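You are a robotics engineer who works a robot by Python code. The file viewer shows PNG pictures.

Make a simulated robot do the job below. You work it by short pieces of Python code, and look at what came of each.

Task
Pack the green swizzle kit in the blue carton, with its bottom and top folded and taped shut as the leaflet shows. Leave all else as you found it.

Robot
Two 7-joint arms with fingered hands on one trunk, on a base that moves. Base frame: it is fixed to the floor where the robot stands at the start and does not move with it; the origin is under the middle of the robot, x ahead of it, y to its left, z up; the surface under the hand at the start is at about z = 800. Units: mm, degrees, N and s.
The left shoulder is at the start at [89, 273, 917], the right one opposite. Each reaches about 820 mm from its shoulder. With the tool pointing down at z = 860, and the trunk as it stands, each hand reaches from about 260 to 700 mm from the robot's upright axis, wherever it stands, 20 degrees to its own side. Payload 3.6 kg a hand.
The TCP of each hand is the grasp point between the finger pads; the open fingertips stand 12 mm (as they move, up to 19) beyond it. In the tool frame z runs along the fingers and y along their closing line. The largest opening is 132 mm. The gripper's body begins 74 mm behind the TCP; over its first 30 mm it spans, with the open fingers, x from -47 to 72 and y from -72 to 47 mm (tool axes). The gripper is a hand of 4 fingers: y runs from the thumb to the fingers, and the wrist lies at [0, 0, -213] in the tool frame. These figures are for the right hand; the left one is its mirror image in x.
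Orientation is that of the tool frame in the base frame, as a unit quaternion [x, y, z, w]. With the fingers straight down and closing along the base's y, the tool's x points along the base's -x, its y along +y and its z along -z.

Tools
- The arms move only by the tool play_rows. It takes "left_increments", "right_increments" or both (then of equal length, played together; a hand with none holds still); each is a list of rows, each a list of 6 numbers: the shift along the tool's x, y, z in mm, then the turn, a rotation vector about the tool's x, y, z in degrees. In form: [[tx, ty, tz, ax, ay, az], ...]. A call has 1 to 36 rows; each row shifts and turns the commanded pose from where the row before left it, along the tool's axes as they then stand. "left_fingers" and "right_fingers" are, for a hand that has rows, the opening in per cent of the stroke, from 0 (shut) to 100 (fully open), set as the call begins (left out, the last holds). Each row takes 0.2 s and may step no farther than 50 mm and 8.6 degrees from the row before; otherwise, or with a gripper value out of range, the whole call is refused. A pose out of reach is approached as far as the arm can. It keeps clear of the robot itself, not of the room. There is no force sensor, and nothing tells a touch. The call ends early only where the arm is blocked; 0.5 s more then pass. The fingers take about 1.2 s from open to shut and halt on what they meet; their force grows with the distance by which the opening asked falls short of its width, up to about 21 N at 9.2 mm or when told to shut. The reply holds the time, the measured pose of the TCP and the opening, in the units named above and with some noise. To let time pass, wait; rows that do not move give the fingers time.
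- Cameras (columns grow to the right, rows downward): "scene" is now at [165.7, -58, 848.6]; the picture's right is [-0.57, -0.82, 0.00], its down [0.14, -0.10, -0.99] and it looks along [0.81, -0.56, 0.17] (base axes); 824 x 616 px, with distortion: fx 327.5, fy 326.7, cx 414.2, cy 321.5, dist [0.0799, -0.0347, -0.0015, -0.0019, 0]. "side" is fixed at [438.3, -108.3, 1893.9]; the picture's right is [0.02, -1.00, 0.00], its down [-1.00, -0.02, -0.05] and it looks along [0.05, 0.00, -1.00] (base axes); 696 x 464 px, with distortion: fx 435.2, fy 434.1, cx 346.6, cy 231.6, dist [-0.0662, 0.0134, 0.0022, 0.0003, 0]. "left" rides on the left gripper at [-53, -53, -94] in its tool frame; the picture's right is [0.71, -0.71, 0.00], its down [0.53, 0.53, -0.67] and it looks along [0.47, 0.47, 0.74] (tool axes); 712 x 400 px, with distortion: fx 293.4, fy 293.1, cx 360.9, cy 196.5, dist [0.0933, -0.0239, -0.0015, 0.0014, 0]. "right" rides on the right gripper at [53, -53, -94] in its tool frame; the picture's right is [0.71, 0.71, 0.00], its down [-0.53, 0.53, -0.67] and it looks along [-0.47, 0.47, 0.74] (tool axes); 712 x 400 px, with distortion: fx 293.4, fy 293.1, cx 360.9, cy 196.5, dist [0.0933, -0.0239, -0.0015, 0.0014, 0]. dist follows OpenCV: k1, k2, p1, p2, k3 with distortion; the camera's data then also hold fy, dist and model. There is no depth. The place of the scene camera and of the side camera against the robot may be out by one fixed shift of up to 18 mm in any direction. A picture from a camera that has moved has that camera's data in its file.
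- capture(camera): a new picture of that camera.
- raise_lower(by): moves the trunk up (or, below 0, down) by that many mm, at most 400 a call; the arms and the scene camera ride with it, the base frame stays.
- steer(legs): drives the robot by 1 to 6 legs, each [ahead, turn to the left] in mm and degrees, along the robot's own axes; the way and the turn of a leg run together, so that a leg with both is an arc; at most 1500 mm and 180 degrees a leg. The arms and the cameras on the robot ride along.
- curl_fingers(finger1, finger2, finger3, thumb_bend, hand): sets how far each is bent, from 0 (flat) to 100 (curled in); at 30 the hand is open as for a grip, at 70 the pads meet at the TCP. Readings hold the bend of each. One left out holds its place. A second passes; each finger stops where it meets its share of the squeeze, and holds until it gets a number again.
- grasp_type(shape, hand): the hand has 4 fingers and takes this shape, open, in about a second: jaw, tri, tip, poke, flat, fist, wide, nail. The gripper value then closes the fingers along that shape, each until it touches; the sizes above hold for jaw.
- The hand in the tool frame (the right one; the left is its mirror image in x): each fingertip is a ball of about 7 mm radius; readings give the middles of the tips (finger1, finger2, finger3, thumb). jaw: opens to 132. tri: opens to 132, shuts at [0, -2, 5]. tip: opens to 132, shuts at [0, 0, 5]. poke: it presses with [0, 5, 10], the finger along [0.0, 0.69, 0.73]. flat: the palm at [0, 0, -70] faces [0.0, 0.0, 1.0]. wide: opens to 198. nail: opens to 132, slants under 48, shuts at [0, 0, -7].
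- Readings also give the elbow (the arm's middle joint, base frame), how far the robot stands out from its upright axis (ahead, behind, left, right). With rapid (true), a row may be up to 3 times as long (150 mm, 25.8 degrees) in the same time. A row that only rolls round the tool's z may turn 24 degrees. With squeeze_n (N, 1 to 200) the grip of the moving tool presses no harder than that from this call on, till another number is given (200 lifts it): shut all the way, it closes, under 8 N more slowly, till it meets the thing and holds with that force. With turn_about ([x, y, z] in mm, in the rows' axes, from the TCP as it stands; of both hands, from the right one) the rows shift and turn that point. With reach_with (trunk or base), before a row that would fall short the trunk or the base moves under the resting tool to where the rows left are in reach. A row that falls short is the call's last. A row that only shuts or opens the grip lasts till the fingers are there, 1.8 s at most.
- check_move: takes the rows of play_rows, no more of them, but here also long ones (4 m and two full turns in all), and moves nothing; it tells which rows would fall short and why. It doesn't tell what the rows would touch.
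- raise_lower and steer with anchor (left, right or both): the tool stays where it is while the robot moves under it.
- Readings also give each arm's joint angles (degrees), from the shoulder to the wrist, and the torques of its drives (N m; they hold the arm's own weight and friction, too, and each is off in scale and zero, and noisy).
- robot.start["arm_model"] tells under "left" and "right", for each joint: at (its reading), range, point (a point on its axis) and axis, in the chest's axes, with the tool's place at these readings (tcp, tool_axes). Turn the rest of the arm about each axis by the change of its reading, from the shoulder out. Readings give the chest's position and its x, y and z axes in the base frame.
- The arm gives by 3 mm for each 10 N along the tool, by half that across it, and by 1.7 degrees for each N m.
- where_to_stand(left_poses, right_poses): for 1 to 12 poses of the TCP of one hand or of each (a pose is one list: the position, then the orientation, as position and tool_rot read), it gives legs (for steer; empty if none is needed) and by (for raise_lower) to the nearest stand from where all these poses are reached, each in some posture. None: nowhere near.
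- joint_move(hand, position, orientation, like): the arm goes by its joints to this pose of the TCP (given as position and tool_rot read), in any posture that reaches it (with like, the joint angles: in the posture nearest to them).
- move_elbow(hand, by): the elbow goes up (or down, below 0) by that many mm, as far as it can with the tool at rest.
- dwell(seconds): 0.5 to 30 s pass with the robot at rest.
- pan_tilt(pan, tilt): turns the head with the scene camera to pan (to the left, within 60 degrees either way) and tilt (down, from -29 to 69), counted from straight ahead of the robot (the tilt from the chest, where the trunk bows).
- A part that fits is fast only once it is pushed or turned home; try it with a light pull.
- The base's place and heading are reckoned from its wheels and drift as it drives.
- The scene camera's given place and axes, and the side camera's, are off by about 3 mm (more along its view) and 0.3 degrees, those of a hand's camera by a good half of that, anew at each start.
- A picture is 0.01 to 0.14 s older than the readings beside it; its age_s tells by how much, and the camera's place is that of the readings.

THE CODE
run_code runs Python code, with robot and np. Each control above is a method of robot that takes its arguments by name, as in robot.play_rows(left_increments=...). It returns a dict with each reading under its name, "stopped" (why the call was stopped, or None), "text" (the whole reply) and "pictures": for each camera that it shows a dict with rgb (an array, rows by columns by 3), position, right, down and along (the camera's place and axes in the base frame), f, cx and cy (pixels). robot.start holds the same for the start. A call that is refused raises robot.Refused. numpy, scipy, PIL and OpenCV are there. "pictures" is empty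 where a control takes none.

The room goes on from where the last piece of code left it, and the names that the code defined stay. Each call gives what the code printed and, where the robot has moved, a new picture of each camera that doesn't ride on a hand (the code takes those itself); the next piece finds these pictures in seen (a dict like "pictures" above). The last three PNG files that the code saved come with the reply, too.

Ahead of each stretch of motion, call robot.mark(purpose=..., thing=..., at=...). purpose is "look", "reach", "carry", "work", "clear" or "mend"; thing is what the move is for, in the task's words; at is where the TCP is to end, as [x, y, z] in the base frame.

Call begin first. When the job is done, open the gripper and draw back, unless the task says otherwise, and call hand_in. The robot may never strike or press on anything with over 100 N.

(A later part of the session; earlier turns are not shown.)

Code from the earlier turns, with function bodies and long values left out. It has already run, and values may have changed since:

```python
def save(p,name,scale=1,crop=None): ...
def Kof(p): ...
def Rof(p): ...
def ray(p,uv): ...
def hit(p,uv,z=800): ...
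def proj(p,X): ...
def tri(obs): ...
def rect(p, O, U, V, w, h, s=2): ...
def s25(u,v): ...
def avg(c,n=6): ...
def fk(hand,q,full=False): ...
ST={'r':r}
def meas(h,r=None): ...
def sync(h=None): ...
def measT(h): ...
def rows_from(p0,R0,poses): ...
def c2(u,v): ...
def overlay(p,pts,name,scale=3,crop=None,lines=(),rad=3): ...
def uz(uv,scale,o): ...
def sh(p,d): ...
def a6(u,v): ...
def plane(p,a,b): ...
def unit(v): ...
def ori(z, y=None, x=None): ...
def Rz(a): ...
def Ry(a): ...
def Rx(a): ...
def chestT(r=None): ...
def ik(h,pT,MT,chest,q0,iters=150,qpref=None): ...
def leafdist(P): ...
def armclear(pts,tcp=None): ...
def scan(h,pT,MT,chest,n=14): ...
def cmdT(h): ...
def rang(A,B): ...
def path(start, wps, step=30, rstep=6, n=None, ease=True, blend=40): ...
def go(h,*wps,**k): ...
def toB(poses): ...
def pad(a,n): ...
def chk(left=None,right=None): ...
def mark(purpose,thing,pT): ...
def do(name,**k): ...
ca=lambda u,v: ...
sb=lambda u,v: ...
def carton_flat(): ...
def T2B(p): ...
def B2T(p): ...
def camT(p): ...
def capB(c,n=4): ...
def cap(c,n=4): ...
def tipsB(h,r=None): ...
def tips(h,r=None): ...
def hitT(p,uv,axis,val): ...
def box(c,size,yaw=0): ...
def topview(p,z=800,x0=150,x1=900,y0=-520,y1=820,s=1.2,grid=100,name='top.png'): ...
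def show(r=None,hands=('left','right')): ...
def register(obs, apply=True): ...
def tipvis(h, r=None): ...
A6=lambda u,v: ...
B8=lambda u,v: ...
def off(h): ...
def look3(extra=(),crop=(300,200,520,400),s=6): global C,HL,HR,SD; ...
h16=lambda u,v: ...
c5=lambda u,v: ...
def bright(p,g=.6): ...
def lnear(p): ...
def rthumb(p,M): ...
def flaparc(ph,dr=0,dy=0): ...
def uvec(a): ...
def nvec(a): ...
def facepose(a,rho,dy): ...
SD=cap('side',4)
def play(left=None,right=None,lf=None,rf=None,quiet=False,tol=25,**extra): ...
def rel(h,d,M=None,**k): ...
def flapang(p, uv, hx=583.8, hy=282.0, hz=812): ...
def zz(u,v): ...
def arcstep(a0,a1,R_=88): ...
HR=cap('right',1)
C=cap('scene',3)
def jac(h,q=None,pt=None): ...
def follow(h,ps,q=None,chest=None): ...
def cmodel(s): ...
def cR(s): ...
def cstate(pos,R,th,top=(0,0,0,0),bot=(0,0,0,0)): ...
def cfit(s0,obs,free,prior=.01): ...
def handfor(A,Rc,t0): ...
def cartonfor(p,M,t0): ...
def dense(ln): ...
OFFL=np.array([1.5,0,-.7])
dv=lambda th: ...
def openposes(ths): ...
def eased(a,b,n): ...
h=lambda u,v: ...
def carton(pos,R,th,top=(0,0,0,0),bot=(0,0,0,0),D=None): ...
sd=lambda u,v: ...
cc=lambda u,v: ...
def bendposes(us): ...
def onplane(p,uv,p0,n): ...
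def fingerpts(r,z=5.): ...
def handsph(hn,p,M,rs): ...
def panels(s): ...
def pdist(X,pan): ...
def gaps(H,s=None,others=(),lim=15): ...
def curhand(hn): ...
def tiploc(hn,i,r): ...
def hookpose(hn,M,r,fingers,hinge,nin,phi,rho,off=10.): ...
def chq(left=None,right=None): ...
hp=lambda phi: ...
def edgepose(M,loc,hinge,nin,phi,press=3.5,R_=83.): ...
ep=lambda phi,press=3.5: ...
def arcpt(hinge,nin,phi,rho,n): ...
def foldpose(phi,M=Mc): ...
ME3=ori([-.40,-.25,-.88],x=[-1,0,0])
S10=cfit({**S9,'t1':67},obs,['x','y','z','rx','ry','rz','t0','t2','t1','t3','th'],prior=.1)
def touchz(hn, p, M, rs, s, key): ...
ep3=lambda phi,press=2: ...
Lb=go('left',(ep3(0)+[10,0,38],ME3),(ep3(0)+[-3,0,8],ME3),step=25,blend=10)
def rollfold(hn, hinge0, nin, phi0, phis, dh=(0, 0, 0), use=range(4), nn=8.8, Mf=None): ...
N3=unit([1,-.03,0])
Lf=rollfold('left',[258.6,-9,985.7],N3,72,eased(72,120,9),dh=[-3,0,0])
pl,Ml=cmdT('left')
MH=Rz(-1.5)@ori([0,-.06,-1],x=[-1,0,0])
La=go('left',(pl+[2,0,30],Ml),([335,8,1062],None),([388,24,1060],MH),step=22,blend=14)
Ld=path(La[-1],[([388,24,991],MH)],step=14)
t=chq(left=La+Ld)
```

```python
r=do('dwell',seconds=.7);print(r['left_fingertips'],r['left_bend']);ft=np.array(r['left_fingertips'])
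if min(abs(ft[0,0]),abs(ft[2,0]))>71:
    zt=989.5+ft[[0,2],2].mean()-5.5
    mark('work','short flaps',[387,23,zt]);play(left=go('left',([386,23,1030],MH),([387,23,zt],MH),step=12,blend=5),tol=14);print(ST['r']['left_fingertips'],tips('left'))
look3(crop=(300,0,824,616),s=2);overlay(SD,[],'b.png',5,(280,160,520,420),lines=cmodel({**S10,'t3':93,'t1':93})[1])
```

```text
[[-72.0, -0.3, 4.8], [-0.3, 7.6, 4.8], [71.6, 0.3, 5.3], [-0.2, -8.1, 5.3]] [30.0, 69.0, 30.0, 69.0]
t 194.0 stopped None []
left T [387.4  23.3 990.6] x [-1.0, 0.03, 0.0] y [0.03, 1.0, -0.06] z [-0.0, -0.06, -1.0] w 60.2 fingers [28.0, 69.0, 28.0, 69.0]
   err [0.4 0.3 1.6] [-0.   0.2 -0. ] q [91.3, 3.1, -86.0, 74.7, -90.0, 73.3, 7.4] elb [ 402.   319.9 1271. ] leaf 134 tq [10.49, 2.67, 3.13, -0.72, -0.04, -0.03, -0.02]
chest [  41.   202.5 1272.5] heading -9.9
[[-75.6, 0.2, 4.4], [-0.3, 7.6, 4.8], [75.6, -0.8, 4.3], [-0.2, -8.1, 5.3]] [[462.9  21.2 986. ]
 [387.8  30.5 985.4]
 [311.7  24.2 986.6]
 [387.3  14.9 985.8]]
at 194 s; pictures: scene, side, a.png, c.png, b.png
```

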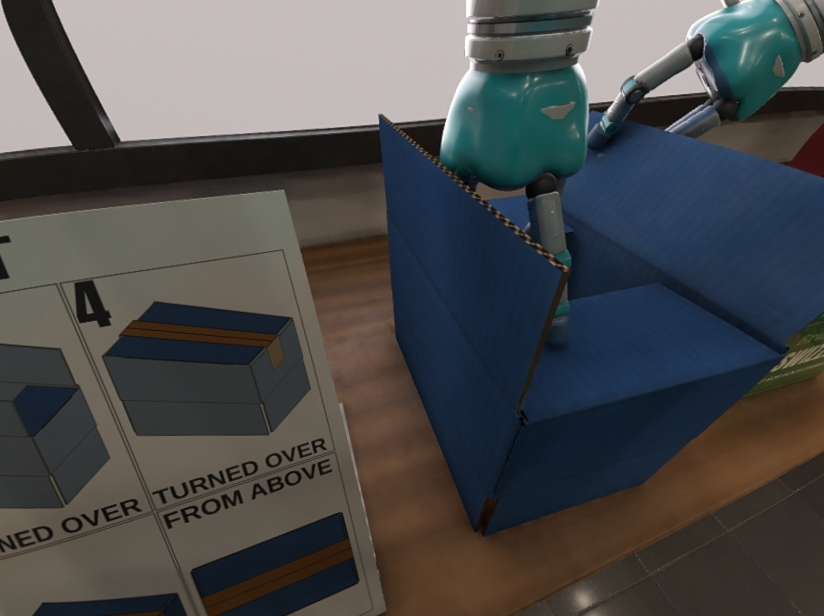

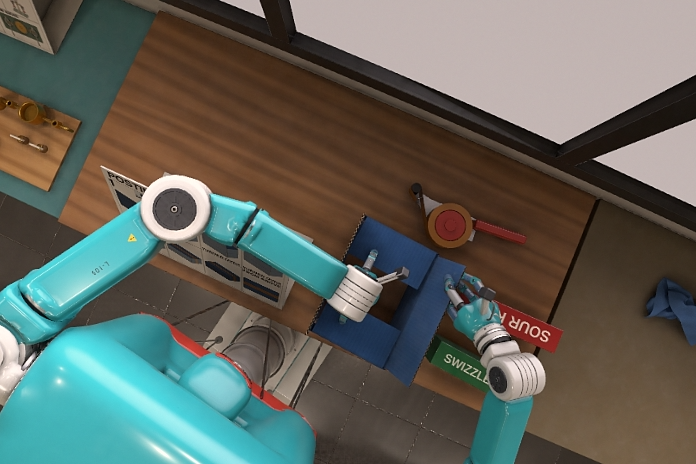

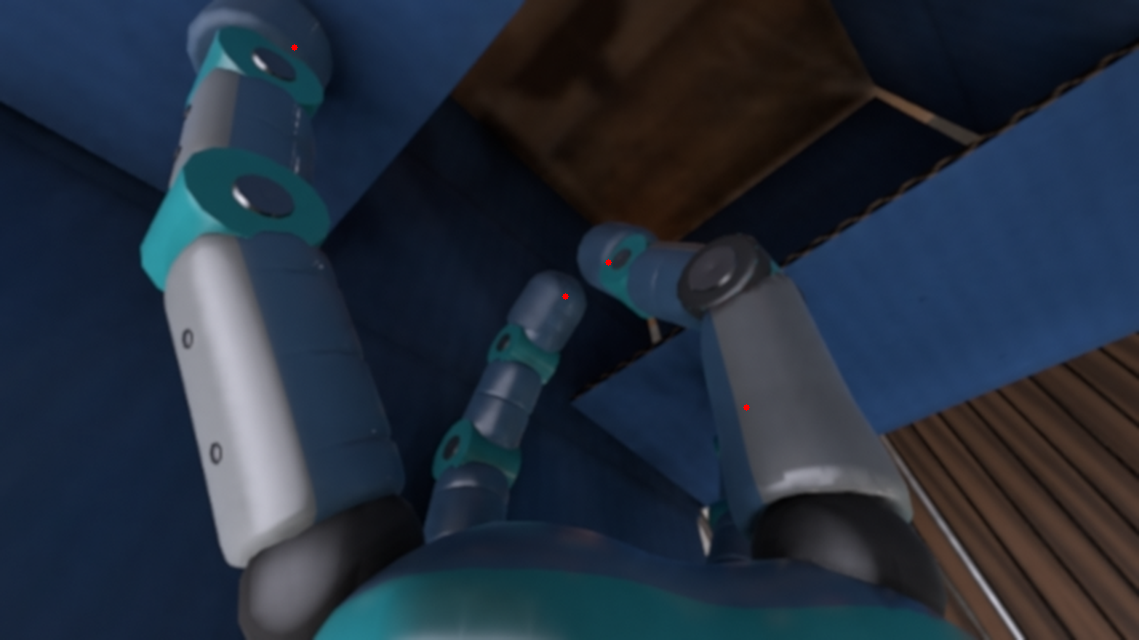

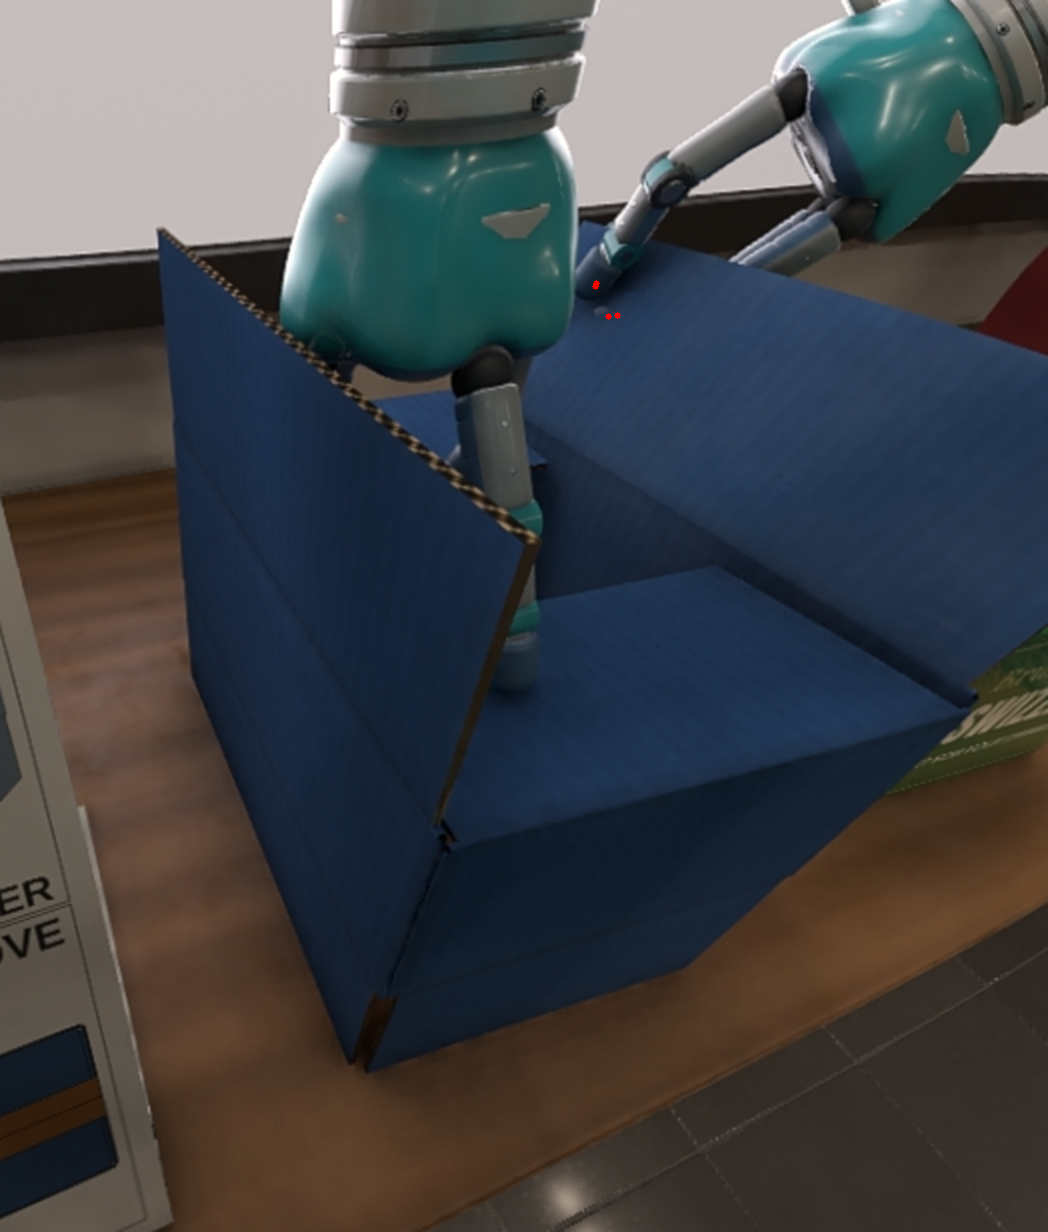

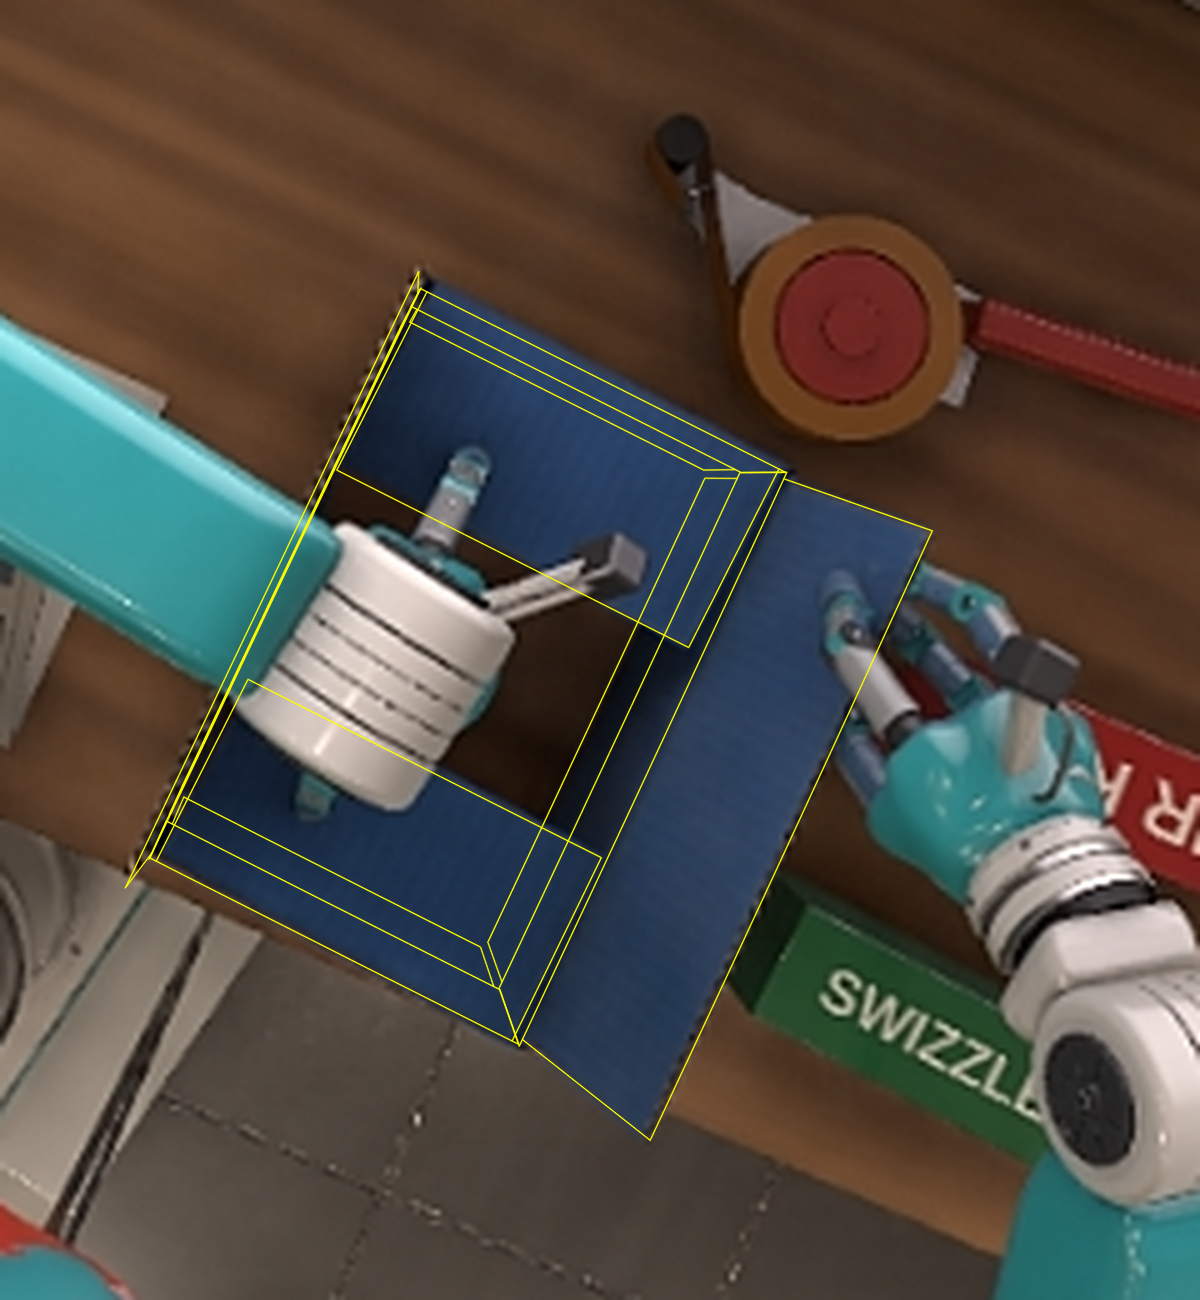

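```python
pr,Mr=cmdT('right');OFFR=np.array([2,-1.2,-1.5])
M0=Rz(-1.5)@ori([.12,.6,-.79],y=[0,-1,0]);H0=np.array([342,-96.2,988.3]);N0=unit([.026,1,0]);r0=13.5
ep0=lambda phi,press=0:edgepose(M0,[0,-31,-6],H0,N0,phi,press,R_=85)-OFFR
SS={**S10,'t1':98,'t3':98};LH=curhand('left')
for phi in (-32,-15,0,10,20,30): print(phi,ep0(phi),gaps(handsph('right',ep0(phi)+OFFR,M0,r0),{**SS,'t0':phi},[LH]))
Ra=go('right',(pr-42*Mr[:,2],Mr),step=14)
Rb=path(Ra[-1],[([390,-205,1075],M0),(ep0(-32)+[0,-14,0],M0)],step=24,blend=20)
for p,M in Ra+Rb:
    g=gaps(handsph('right',p+OFFR,M,20),{**SS,'t0':-32},[LH],lim=6)
    if g: print(p,g)
t=chq(right=Ra+Rb+[(ep0(a),M0) for a in (-20,0,20,45,70,85)]);print(t)
```

```text
-32 [ 341.8 -161.3 1038.7] {'t0': (-5.3, 'f4.2')}
-15 [ 342.4 -138.3 1048.8] {'t0': (-5.3, 'f4.2')}
0 [ 343.  -116.3 1051.7] {'t0': (-5.3, 'f4.2')}
10 [ 343.3 -101.5 1050.4] {'t0': (-6.3, 'f4.0')}
20 [ 343.7  -87.2 1046.5] {'t0': (-9.8, 'f4.0')}
30 [ 344.1  -73.8 1040.3] {'t0': (-10.0, 'f4.1')}
[ 469.7 -142.1 1045.3] {'t0': (-4.0, 'f1.0')}
[ 464.8 -147.6 1052.4] {'t0': (-3.0, 'f1.0')}
[ 459.  -154.1 1060.6] {'t0': (-0.9, 'f3.0')}
[ 454.1 -159.5 1067.7] {'t0': (0.0, 'f3.0')}
[ 451.7 -162.1 1071. ] {'t0': (1.4, 'f3.0')}
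[ 341.8 -175.3 1038.7] {'t0': (5.0, 'f4.2')}
every row is in reach
at 194 s; pictures: scene, side
```

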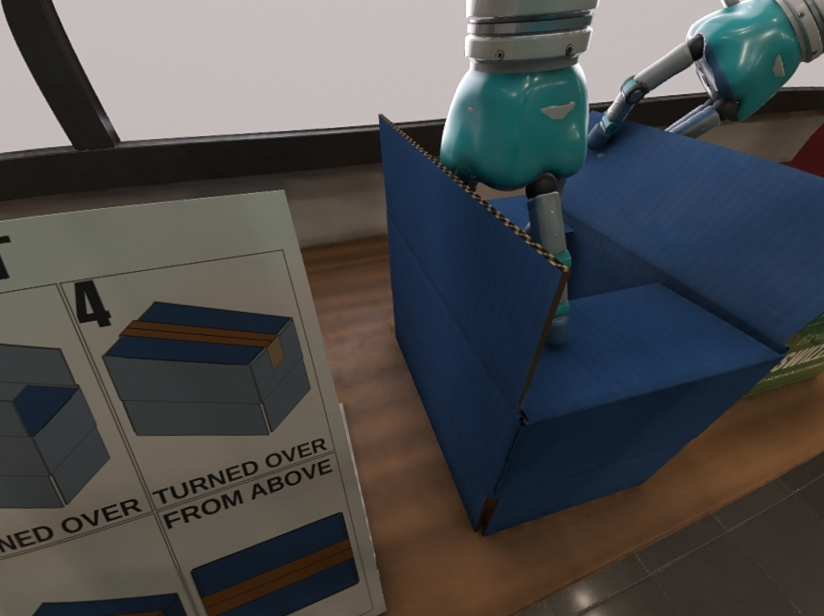

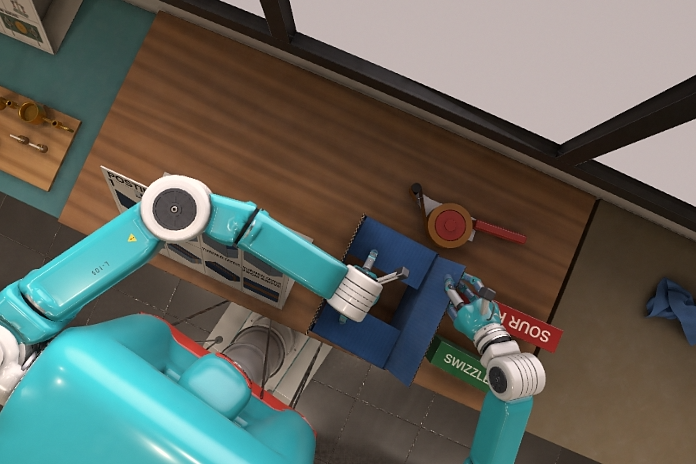

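```python
def pushpose(hn,M,rs,i,hinge,nin,phi,rho,F=85.,pen=.5):
    u,n=arcpt([0,0,0],nin,phi,1,0),arcpt([0,0,0],nin,phi,0,1);r_=rs if np.isscalar(rs) else rs[i]
    p=np.array(hinge)+rho*u+40*n-M@tiploc(hn,i,r_);e=np.cross(nin,[0,0,1.]);pan=(np.array(hinge)-150*e,300*e,F*u)
    X,R,N=handsph(hn,p,M,rs);k=[j for j,s in enumerate(N) if s[0]=='f']
    for d in np.arange(0,45,.25):
        if (pdist(X[k]-d*n,pan)-R[k]).min()<-pen: break
    return p-d*n
pp0=lambda phi:pushpose('right',M0,r0,3,H0,N0,phi,75-.1*max(phi,0))-OFFR
Ra=[(pr,Mr)]*3+go('right',(pr-42*Mr[:,2]+[0,-2,-1],Mr),step=14)
Rb=path(Ra[-1],[([385,-208,1075],M0),(pp0(-32)+[0,-10,0],M0)],step=22,blend=20)
Rf_=[(pp0(a),M0) for a in eased(-38,50,12)];print([p.round(0).tolist() for p,M in Rf_])
mark('clear','long flap',Ra[-1][0]);play(right=Ra,rf=24,quiet=True)
mark('reach','long flap',Rb[-1][0]);play(right=Rb,rf=10);ft=np.array(ST['r']['right_fingertips']);print(ft.tolist())
look3(crop=(300,0,824,616),s=2);overlay(SD,[],'a.png',5,(280,160,520,420),lines=cmodel(SS)[1])
```

```text
[[339.0, -168.0, 1036.0], [339.0, -159.0, 1044.0], [339.0, -147.0, 1052.0], [340.0, -135.0, 1057.0], [340.0, -123.0, 1060.0], [340.0, -111.0, 1061.0], [340.0, -100.0, 1059.0], [341.0, -89.0, 1056.0], [341.0, -80.0, 1052.0], [341.0, -71.0, 1047.0], [341.0, -65.0, 1041.0], [341.0, -62.0, 1039.0]]
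t 199.1 stopped None []
right T [ 339.6 -176.3 1037. ] x [0.99, -0.03, 0.15] y [0.07, -0.8, -0.59] z [0.14, 0.6, -0.79] w 12.3 jaw [66.0, 66.0, 66.0, 66.0]
   err [ 0.9 -0.8 -1.7] [ 0.  -0.2 -0. ] q [9.6, 60.2, -1.6, 114.3, 97.9, -88.2, 109.8] elb [  37.9 -356.  1126.1] leaf 390 tq [6.06, 9.69, 5.27, 2.52, 0.35, 0.34, -0.08]
chest [  40.8  202.6 1272.5] heading -9.9
[[12.4, 0.4, 5.0], [-0.2, 13.2, 4.8], [-12.1, 0.1, 4.9], [0.1, -13.5, 5.3]]
at 199 s; pictures: scene, side, b.png, c.png, a.png
```

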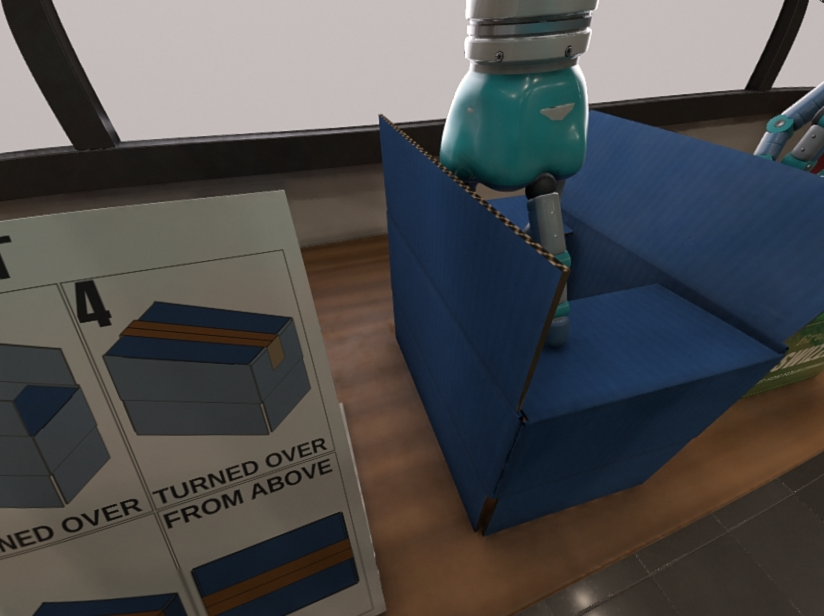

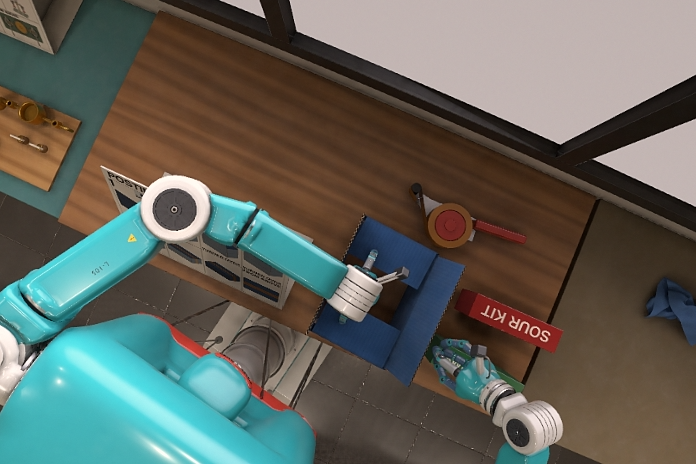

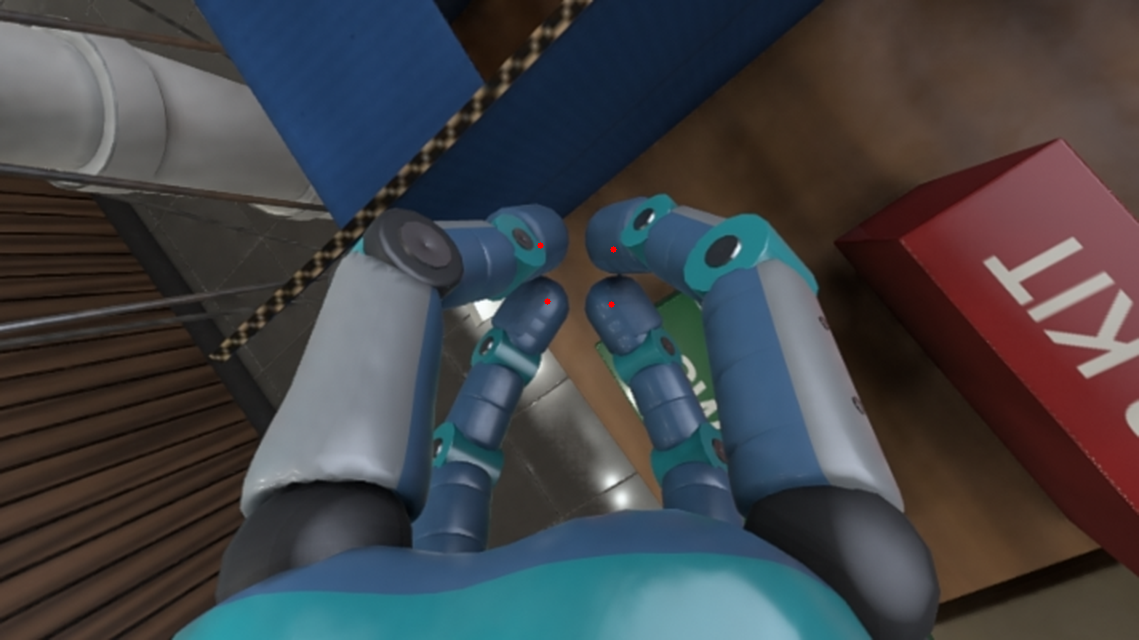

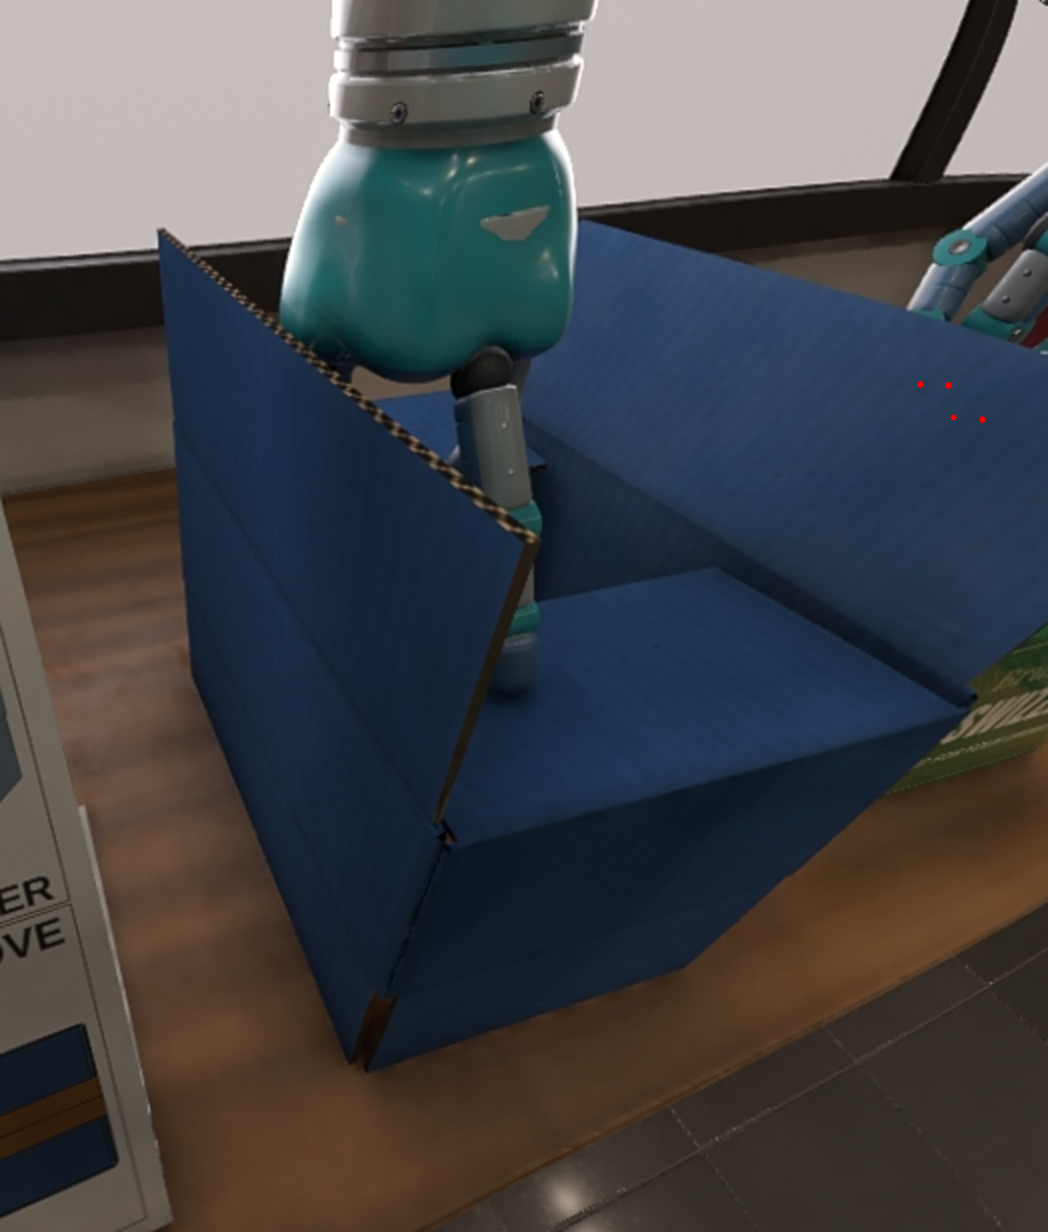

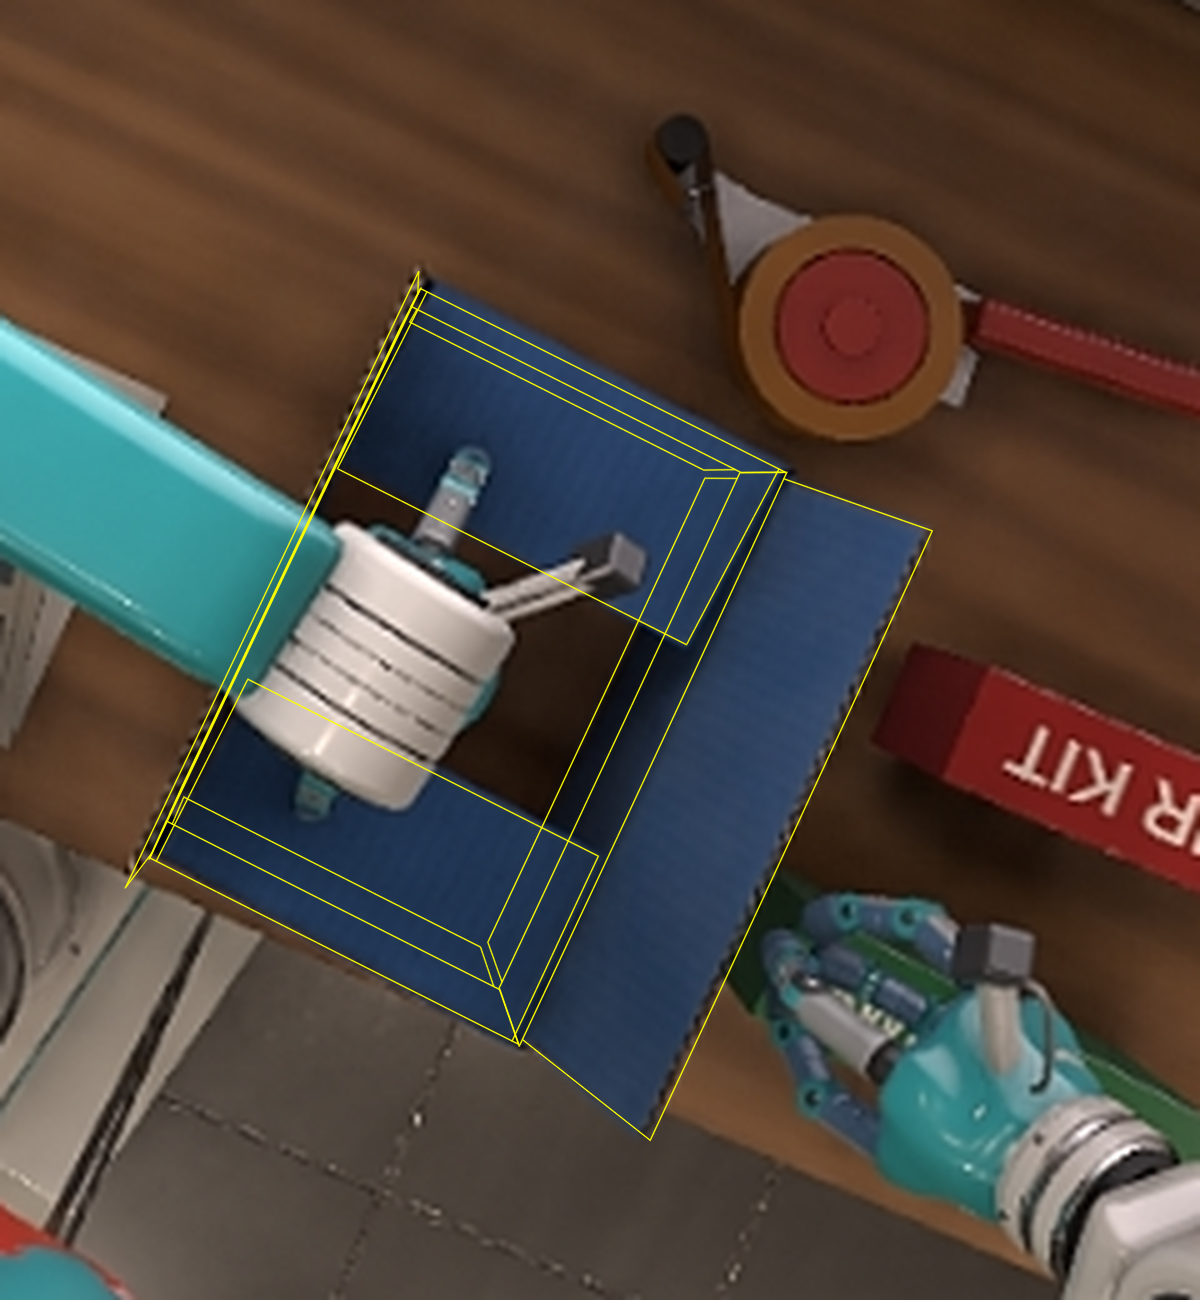

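```python
import inspect
show()
print(len(Rf_), Rf_[0], Rf_[-1])
print(S10)
```

```text
t 199.1 stopped None []
left T [387.4  23.3 990.3] x [-1.0, 0.03, 0.0] y [0.03, 1.0, -0.06] z [-0.01, -0.06, -1.0] w 60.3 fingers [28.0, 69.0, 28.0, 69.0]
   err [0.4 0.3 1.3] [-0.   0.3 -0. ] q [91.2, 3.0, -86.0, 74.7, -90.0, 73.3, 7.3] elb [ 402.   319.9 1271. ] leaf 135 tq [11.32, 3.37, 3.19, -0.34, -0.12, 0.15, 0.06]
right T [ 339.6 -176.3 1037. ] x [0.99, -0.03, 0.15] y [0.07, -0.8, -0.59] z [0.14, 0.6, -0.79] w 12.3 jaw [66.0, 66.0, 66.0, 66.0]
   err [ 0.9 -0.8 -1.7] [ 0.  -0.2 -0. ] q [9.6, 60.2, -1.6, 114.3, 97.9, -88.2, 109.8] elb [  37.9 -356.  1126.1] leaf 390 tq [6.06, 9.69, 5.27, 2.52, 0.35, 0.34, -0.08]
chest [  40.8  202.6 1272.5] heading -9.9
12 (array([ 338.7, -168.2, 1036. ]), array([[ 1. ,  0.1,  0.1],
       [-0. , -0.8,  0.6],
       [ 0.2, -0.6, -0.8]])) (array([ 341.5,  -61.8, 1038.6]), array([[ 1. ,  0.1,  0.1],
       [-0. , -0.8,  0.6],
       [ 0.2, -0.6, -0.8]]))
{'x': np.float64(253.1234552270811), 'y': np.float64(-93.82261735579628), 'z': np.float64(988.2239764851779), 'rx': 0, 'ry': 0, 'rz': 0, 'R0': array([[ 1.,  0.,  0.],
       [-0.,  1., -0.],
       [-0.,  0.,  1.]]), 'th': np.float64(88.62117432026713), 't0': np.float64(-32.84977784047338), 't1': np.float64(66.70388109529627), 't2': np.float64(-2.5125830680667667), 't3': np.float64(-0.7919530485930427), 'b0': 0, 'b1': 0, 'b2': 0, 'b3': 0, 'L': np.float64(260.46040220020797), 'W': np.float64(169.82782137941155), 'H': np.float64(101.68372221132923), 'FL': np.float64(85.0868797779465), 'FS': np.float64(83.29628984391614), 'g': 3.0, 'ds': 3.0}
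at 199 s; pictures: none, as the robot has not moved
```

```python
print([np.round(p,0).tolist() for p,M in Rf_])
print(chq(right=Rf_))
Hl=curhand('left')
for p,M in Rf_[-4:]:
    print(gaps(handsph('right',p,M,r0),None,[Hl],40))
```

```text
[[339.0, -168.0, 1036.0], [339.0, -159.0, 1044.0], [339.0, -147.0, 1052.0], [340.0, -135.0, 1057.0], [340.0, -123.0, 1060.0], [340.0, -111.0, 1061.0], [340.0, -100.0, 1059.0], [341.0, -89.0, 1056.0], [341.0, -80.0, 1052.0], [341.0, -71.0, 1047.0], [341.0, -65.0, 1041.0], [341.0, -62.0, 1039.0]]
every row is in reach
{}
{'hand': (46.2, 'f4.2', 'palm')}
{'hand': (41.5, 'f4.2', 'palm')}
{'hand': (39.5, 'f4.3', 'palm')}
at 199 s; pictures: scene, side
```

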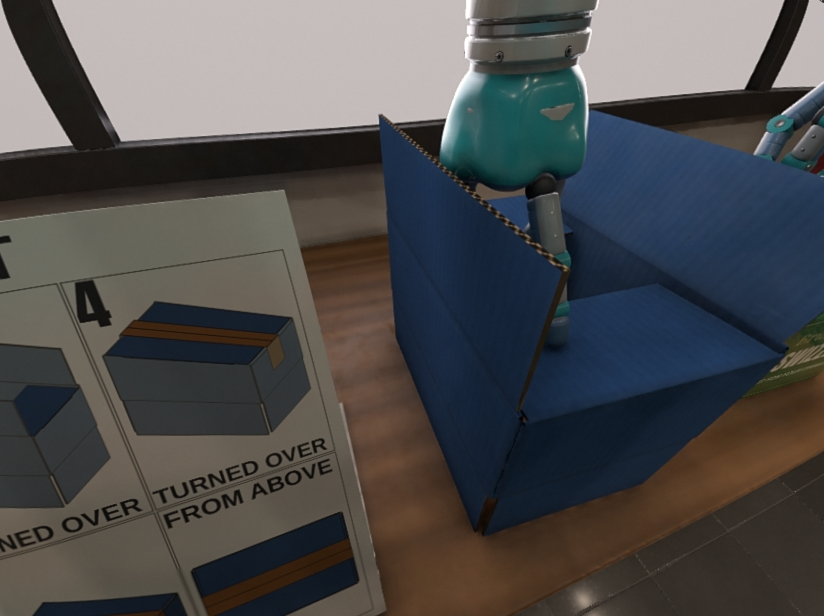

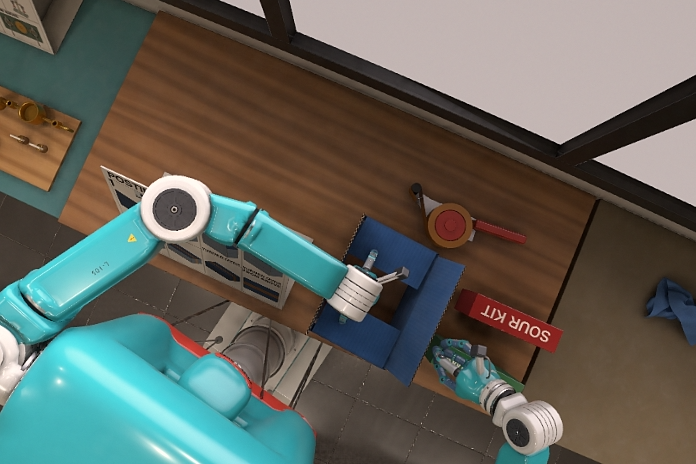

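```python
for a in (40,50,60,70,80,90):
    s=dict(SS);s['t0']=a;print(a,gaps(curhand('left'),s,lim=30))
mark('work','long flap',Rf_[-1][0])
play(right=Rf_)
show(hands=('left',))
s=dict(SS);s['t0']=50
look3(cmodel(s)[1],crop=(300,50,824,560),s=2)
```

```text
40 {'t0': (21.5, 'cam'), 't1': (-2.7, 'f1.0'), 'W2': (18.5, 'f2.3'), 't2': (-0.1, 'f2.7'), 't3': (-2.8, 'f3.0')}
50 {'t0': (12.4, 'f4.5'), 't1': (-2.7, 'f1.0'), 'W2': (18.5, 'f2.3'), 't2': (-0.1, 'f2.7'), 't3': (-2.8, 'f3.0')}
60 {'t0': (2.4, 'f4.4'), 't1': (-2.7, 'f1.0'), 'W2': (18.5, 'f2.3'), 't2': (-0.1, 'f2.7'), 't3': (-2.8, 'f3.0')}
70 {'t0': (0.2, 'f4.4'), 't1': (-2.7, 'f1.0'), 'W2': (18.5, 'f2.3'), 't2': (-0.1, 'f2.7'), 't3': (-2.8, 'f3.0')}
80 {'t0': (3.6, 'f4.3'), 't1': (-2.7, 'f1.0'), 'W2': (18.5, 'f2.3'), 't2': (-0.1, 'f2.7'), 't3': (-2.8, 'f3.0')}
90 {'t0': (8.2, 'f4.2'), 't1': (-2.7, 'f1.0'), 'W2': (18.5, 'f2.3'), 't2': (-0.1, 'f2.7'), 't3': (-2.8, 'f3.0')}
t 201.9 stopped None []
right T [ 343.8  -63.9 1039.8] x [0.99, -0.03, 0.15] y [0.07, -0.8, -0.6] z [0.14, 0.6, -0.79] w 13.2 jaw [66.0, 66.0, 66.0, 66.0]
   err [ 2.3 -2.1  1.2] [ 0.1 -0.2 -0.1] q [18.0, 52.4, -14.3, 127.0, 87.0, -84.3, 129.7] elb [  84.  -329.6 1101.2] leaf 279 tq [6.12, 5.76, 2.98, 2.7, 0.28, 0.56, -0.07]
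chest [  41.   203.4 1273.5] heading -9.9
t 201.9 stopped None []
left T [389.1  24.6 989.8] x [-1.0, 0.02, 0.0] y [0.02, 1.0, -0.06] z [-0.0, -0.06, -1.0] w 58.3 fingers [30.0, 69.0, 27.0, 69.0]
   err [2.1 1.6 0.8] [0.1 0.1 0.1] q [91.2, 3.0, -86.1, 74.7, -90.2, 73.3, 7.4] elb [ 402.   319.9 1271. ] leaf 133 tq [11.79, 2.31, 4.47, -0.4, 0.21, -0.31, 0.06]
chest [  41.   203.4 1273.5] heading -9.9
at 202 s; pictures: scene, side, a.png, b.png, c.png
```

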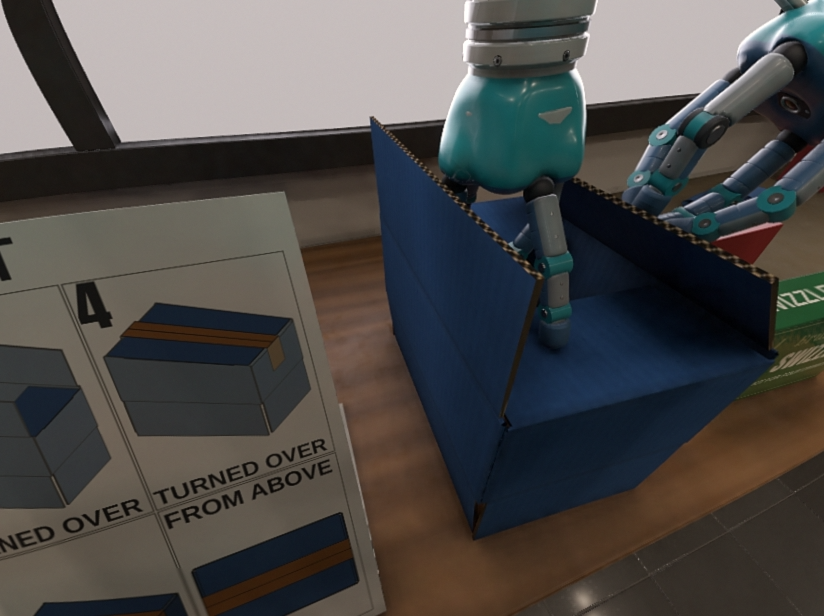

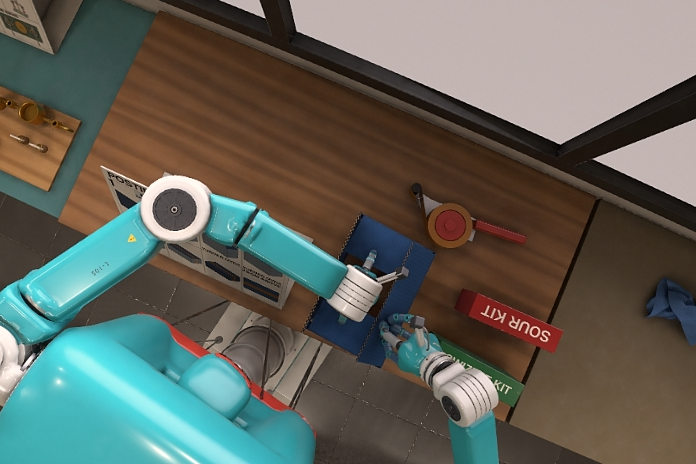

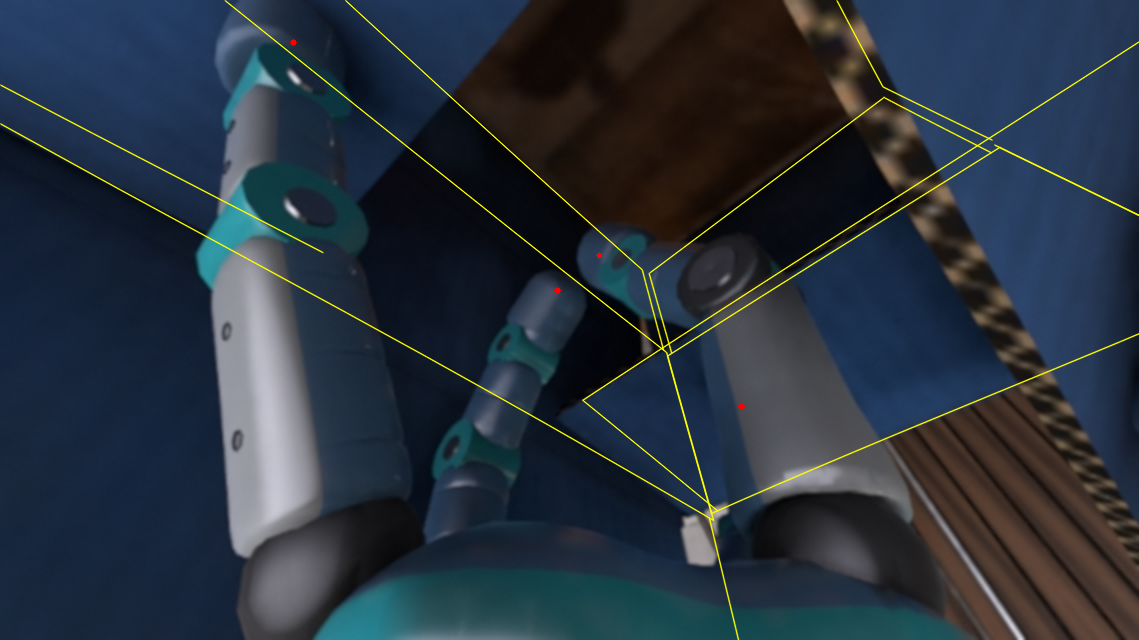

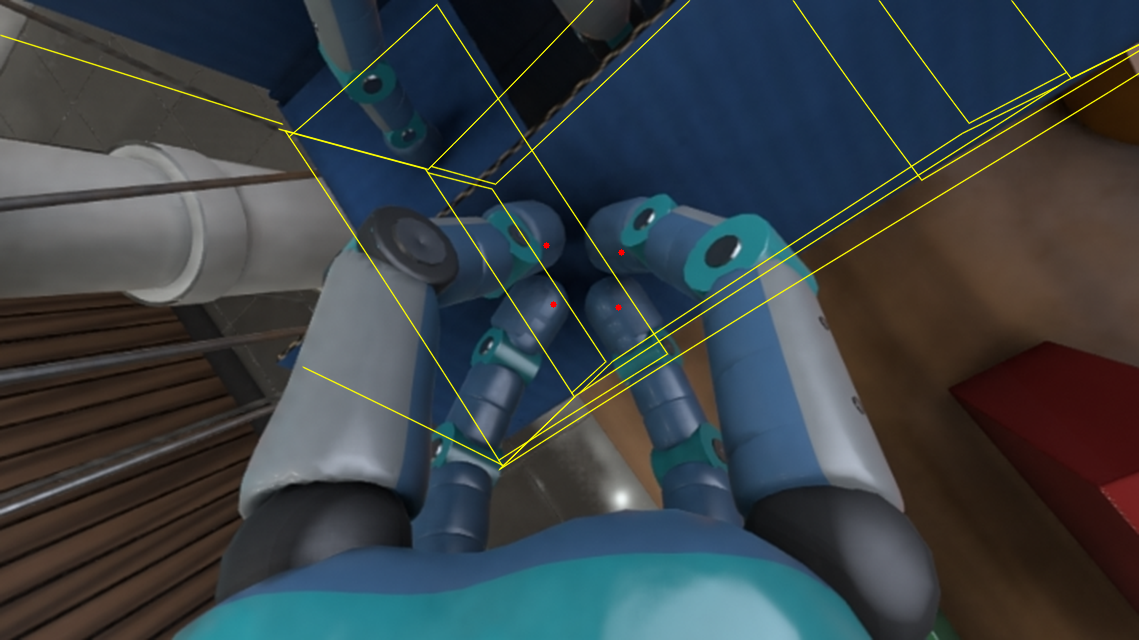

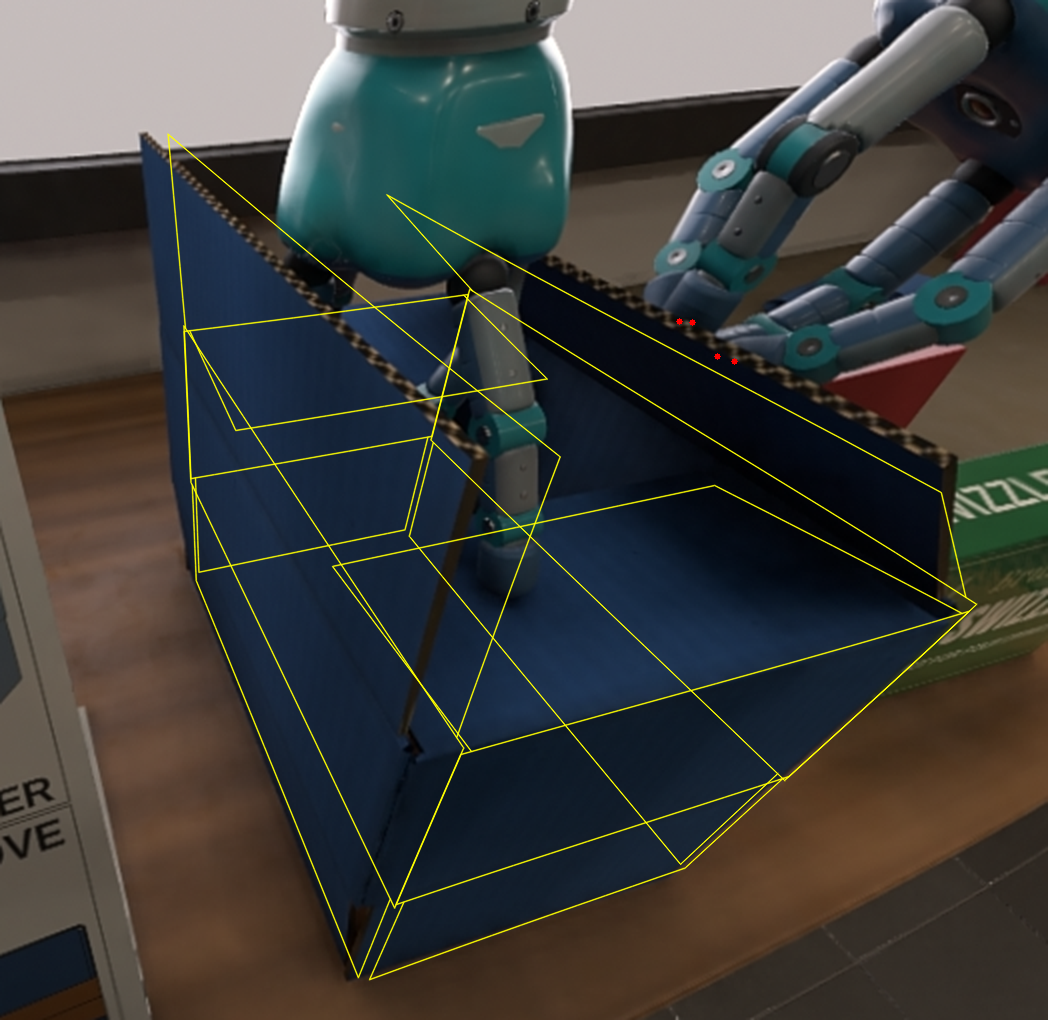

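```python
c2=lambda u,v:(300+u/2,50+v/2)
obs=[(C,'Dt',c2(410,745)),(C,'At',c2(975,607)),(C,'t2b',c2(480,455)),(C,'t2a',c2(143,133)),(C,'t0a',c2(950,460)),(C,'b2b',c2(350,978)),(C,'Ct',c2(165,330)),(HR,'t0ha',h(500,462))]
s=dict(SS);s['t0']=45
S11=cfit(s,obs[:-1],['x','y','rz','th','t0','t2','rx'])
P,l=cmodel(S11)
for k in 'At Bt Ct Dt'.split(): print(k,P[k].round(1))
overlay(C,tips('right'),'c.png',2,(300,50,824,560),lines=l);overlay(SD,tips('right'),'a.png',4,(280,180,520,420),lines=l);overlay(HR,tips('right'),'b.png',1.6,lines=l)
```

```text
{'x': 254.4, 'y': -83.2, 'rz': -0.4, 'th': 87.9, 't0': 42.3, 't2': -2.9, 'rx': -0.2}
res [('Dt', [2.3, -0.3]), ('At', [-14.0, 1.3]), ('t2b', [0.2, 1.1]), ('t2a', [0.1, 0.5]), ('t0a', [0.2, 0.3]), ('b2b', [-9.1, -2.1]), ('Ct', [-0.0, -2.7])]
axes [[0.999, -0.034, -0.002], [0.034, 0.999, 0.002], [0.002, -0.002, 1.0]]
At [254.4 -83.2 988.2]
Bt [514.7 -92.  987.8]
Ct [526.8  77.4 988.1]
Dt [266.4  86.2 988.6]
at 202 s; pictures: c.png, a.png, b.png
```

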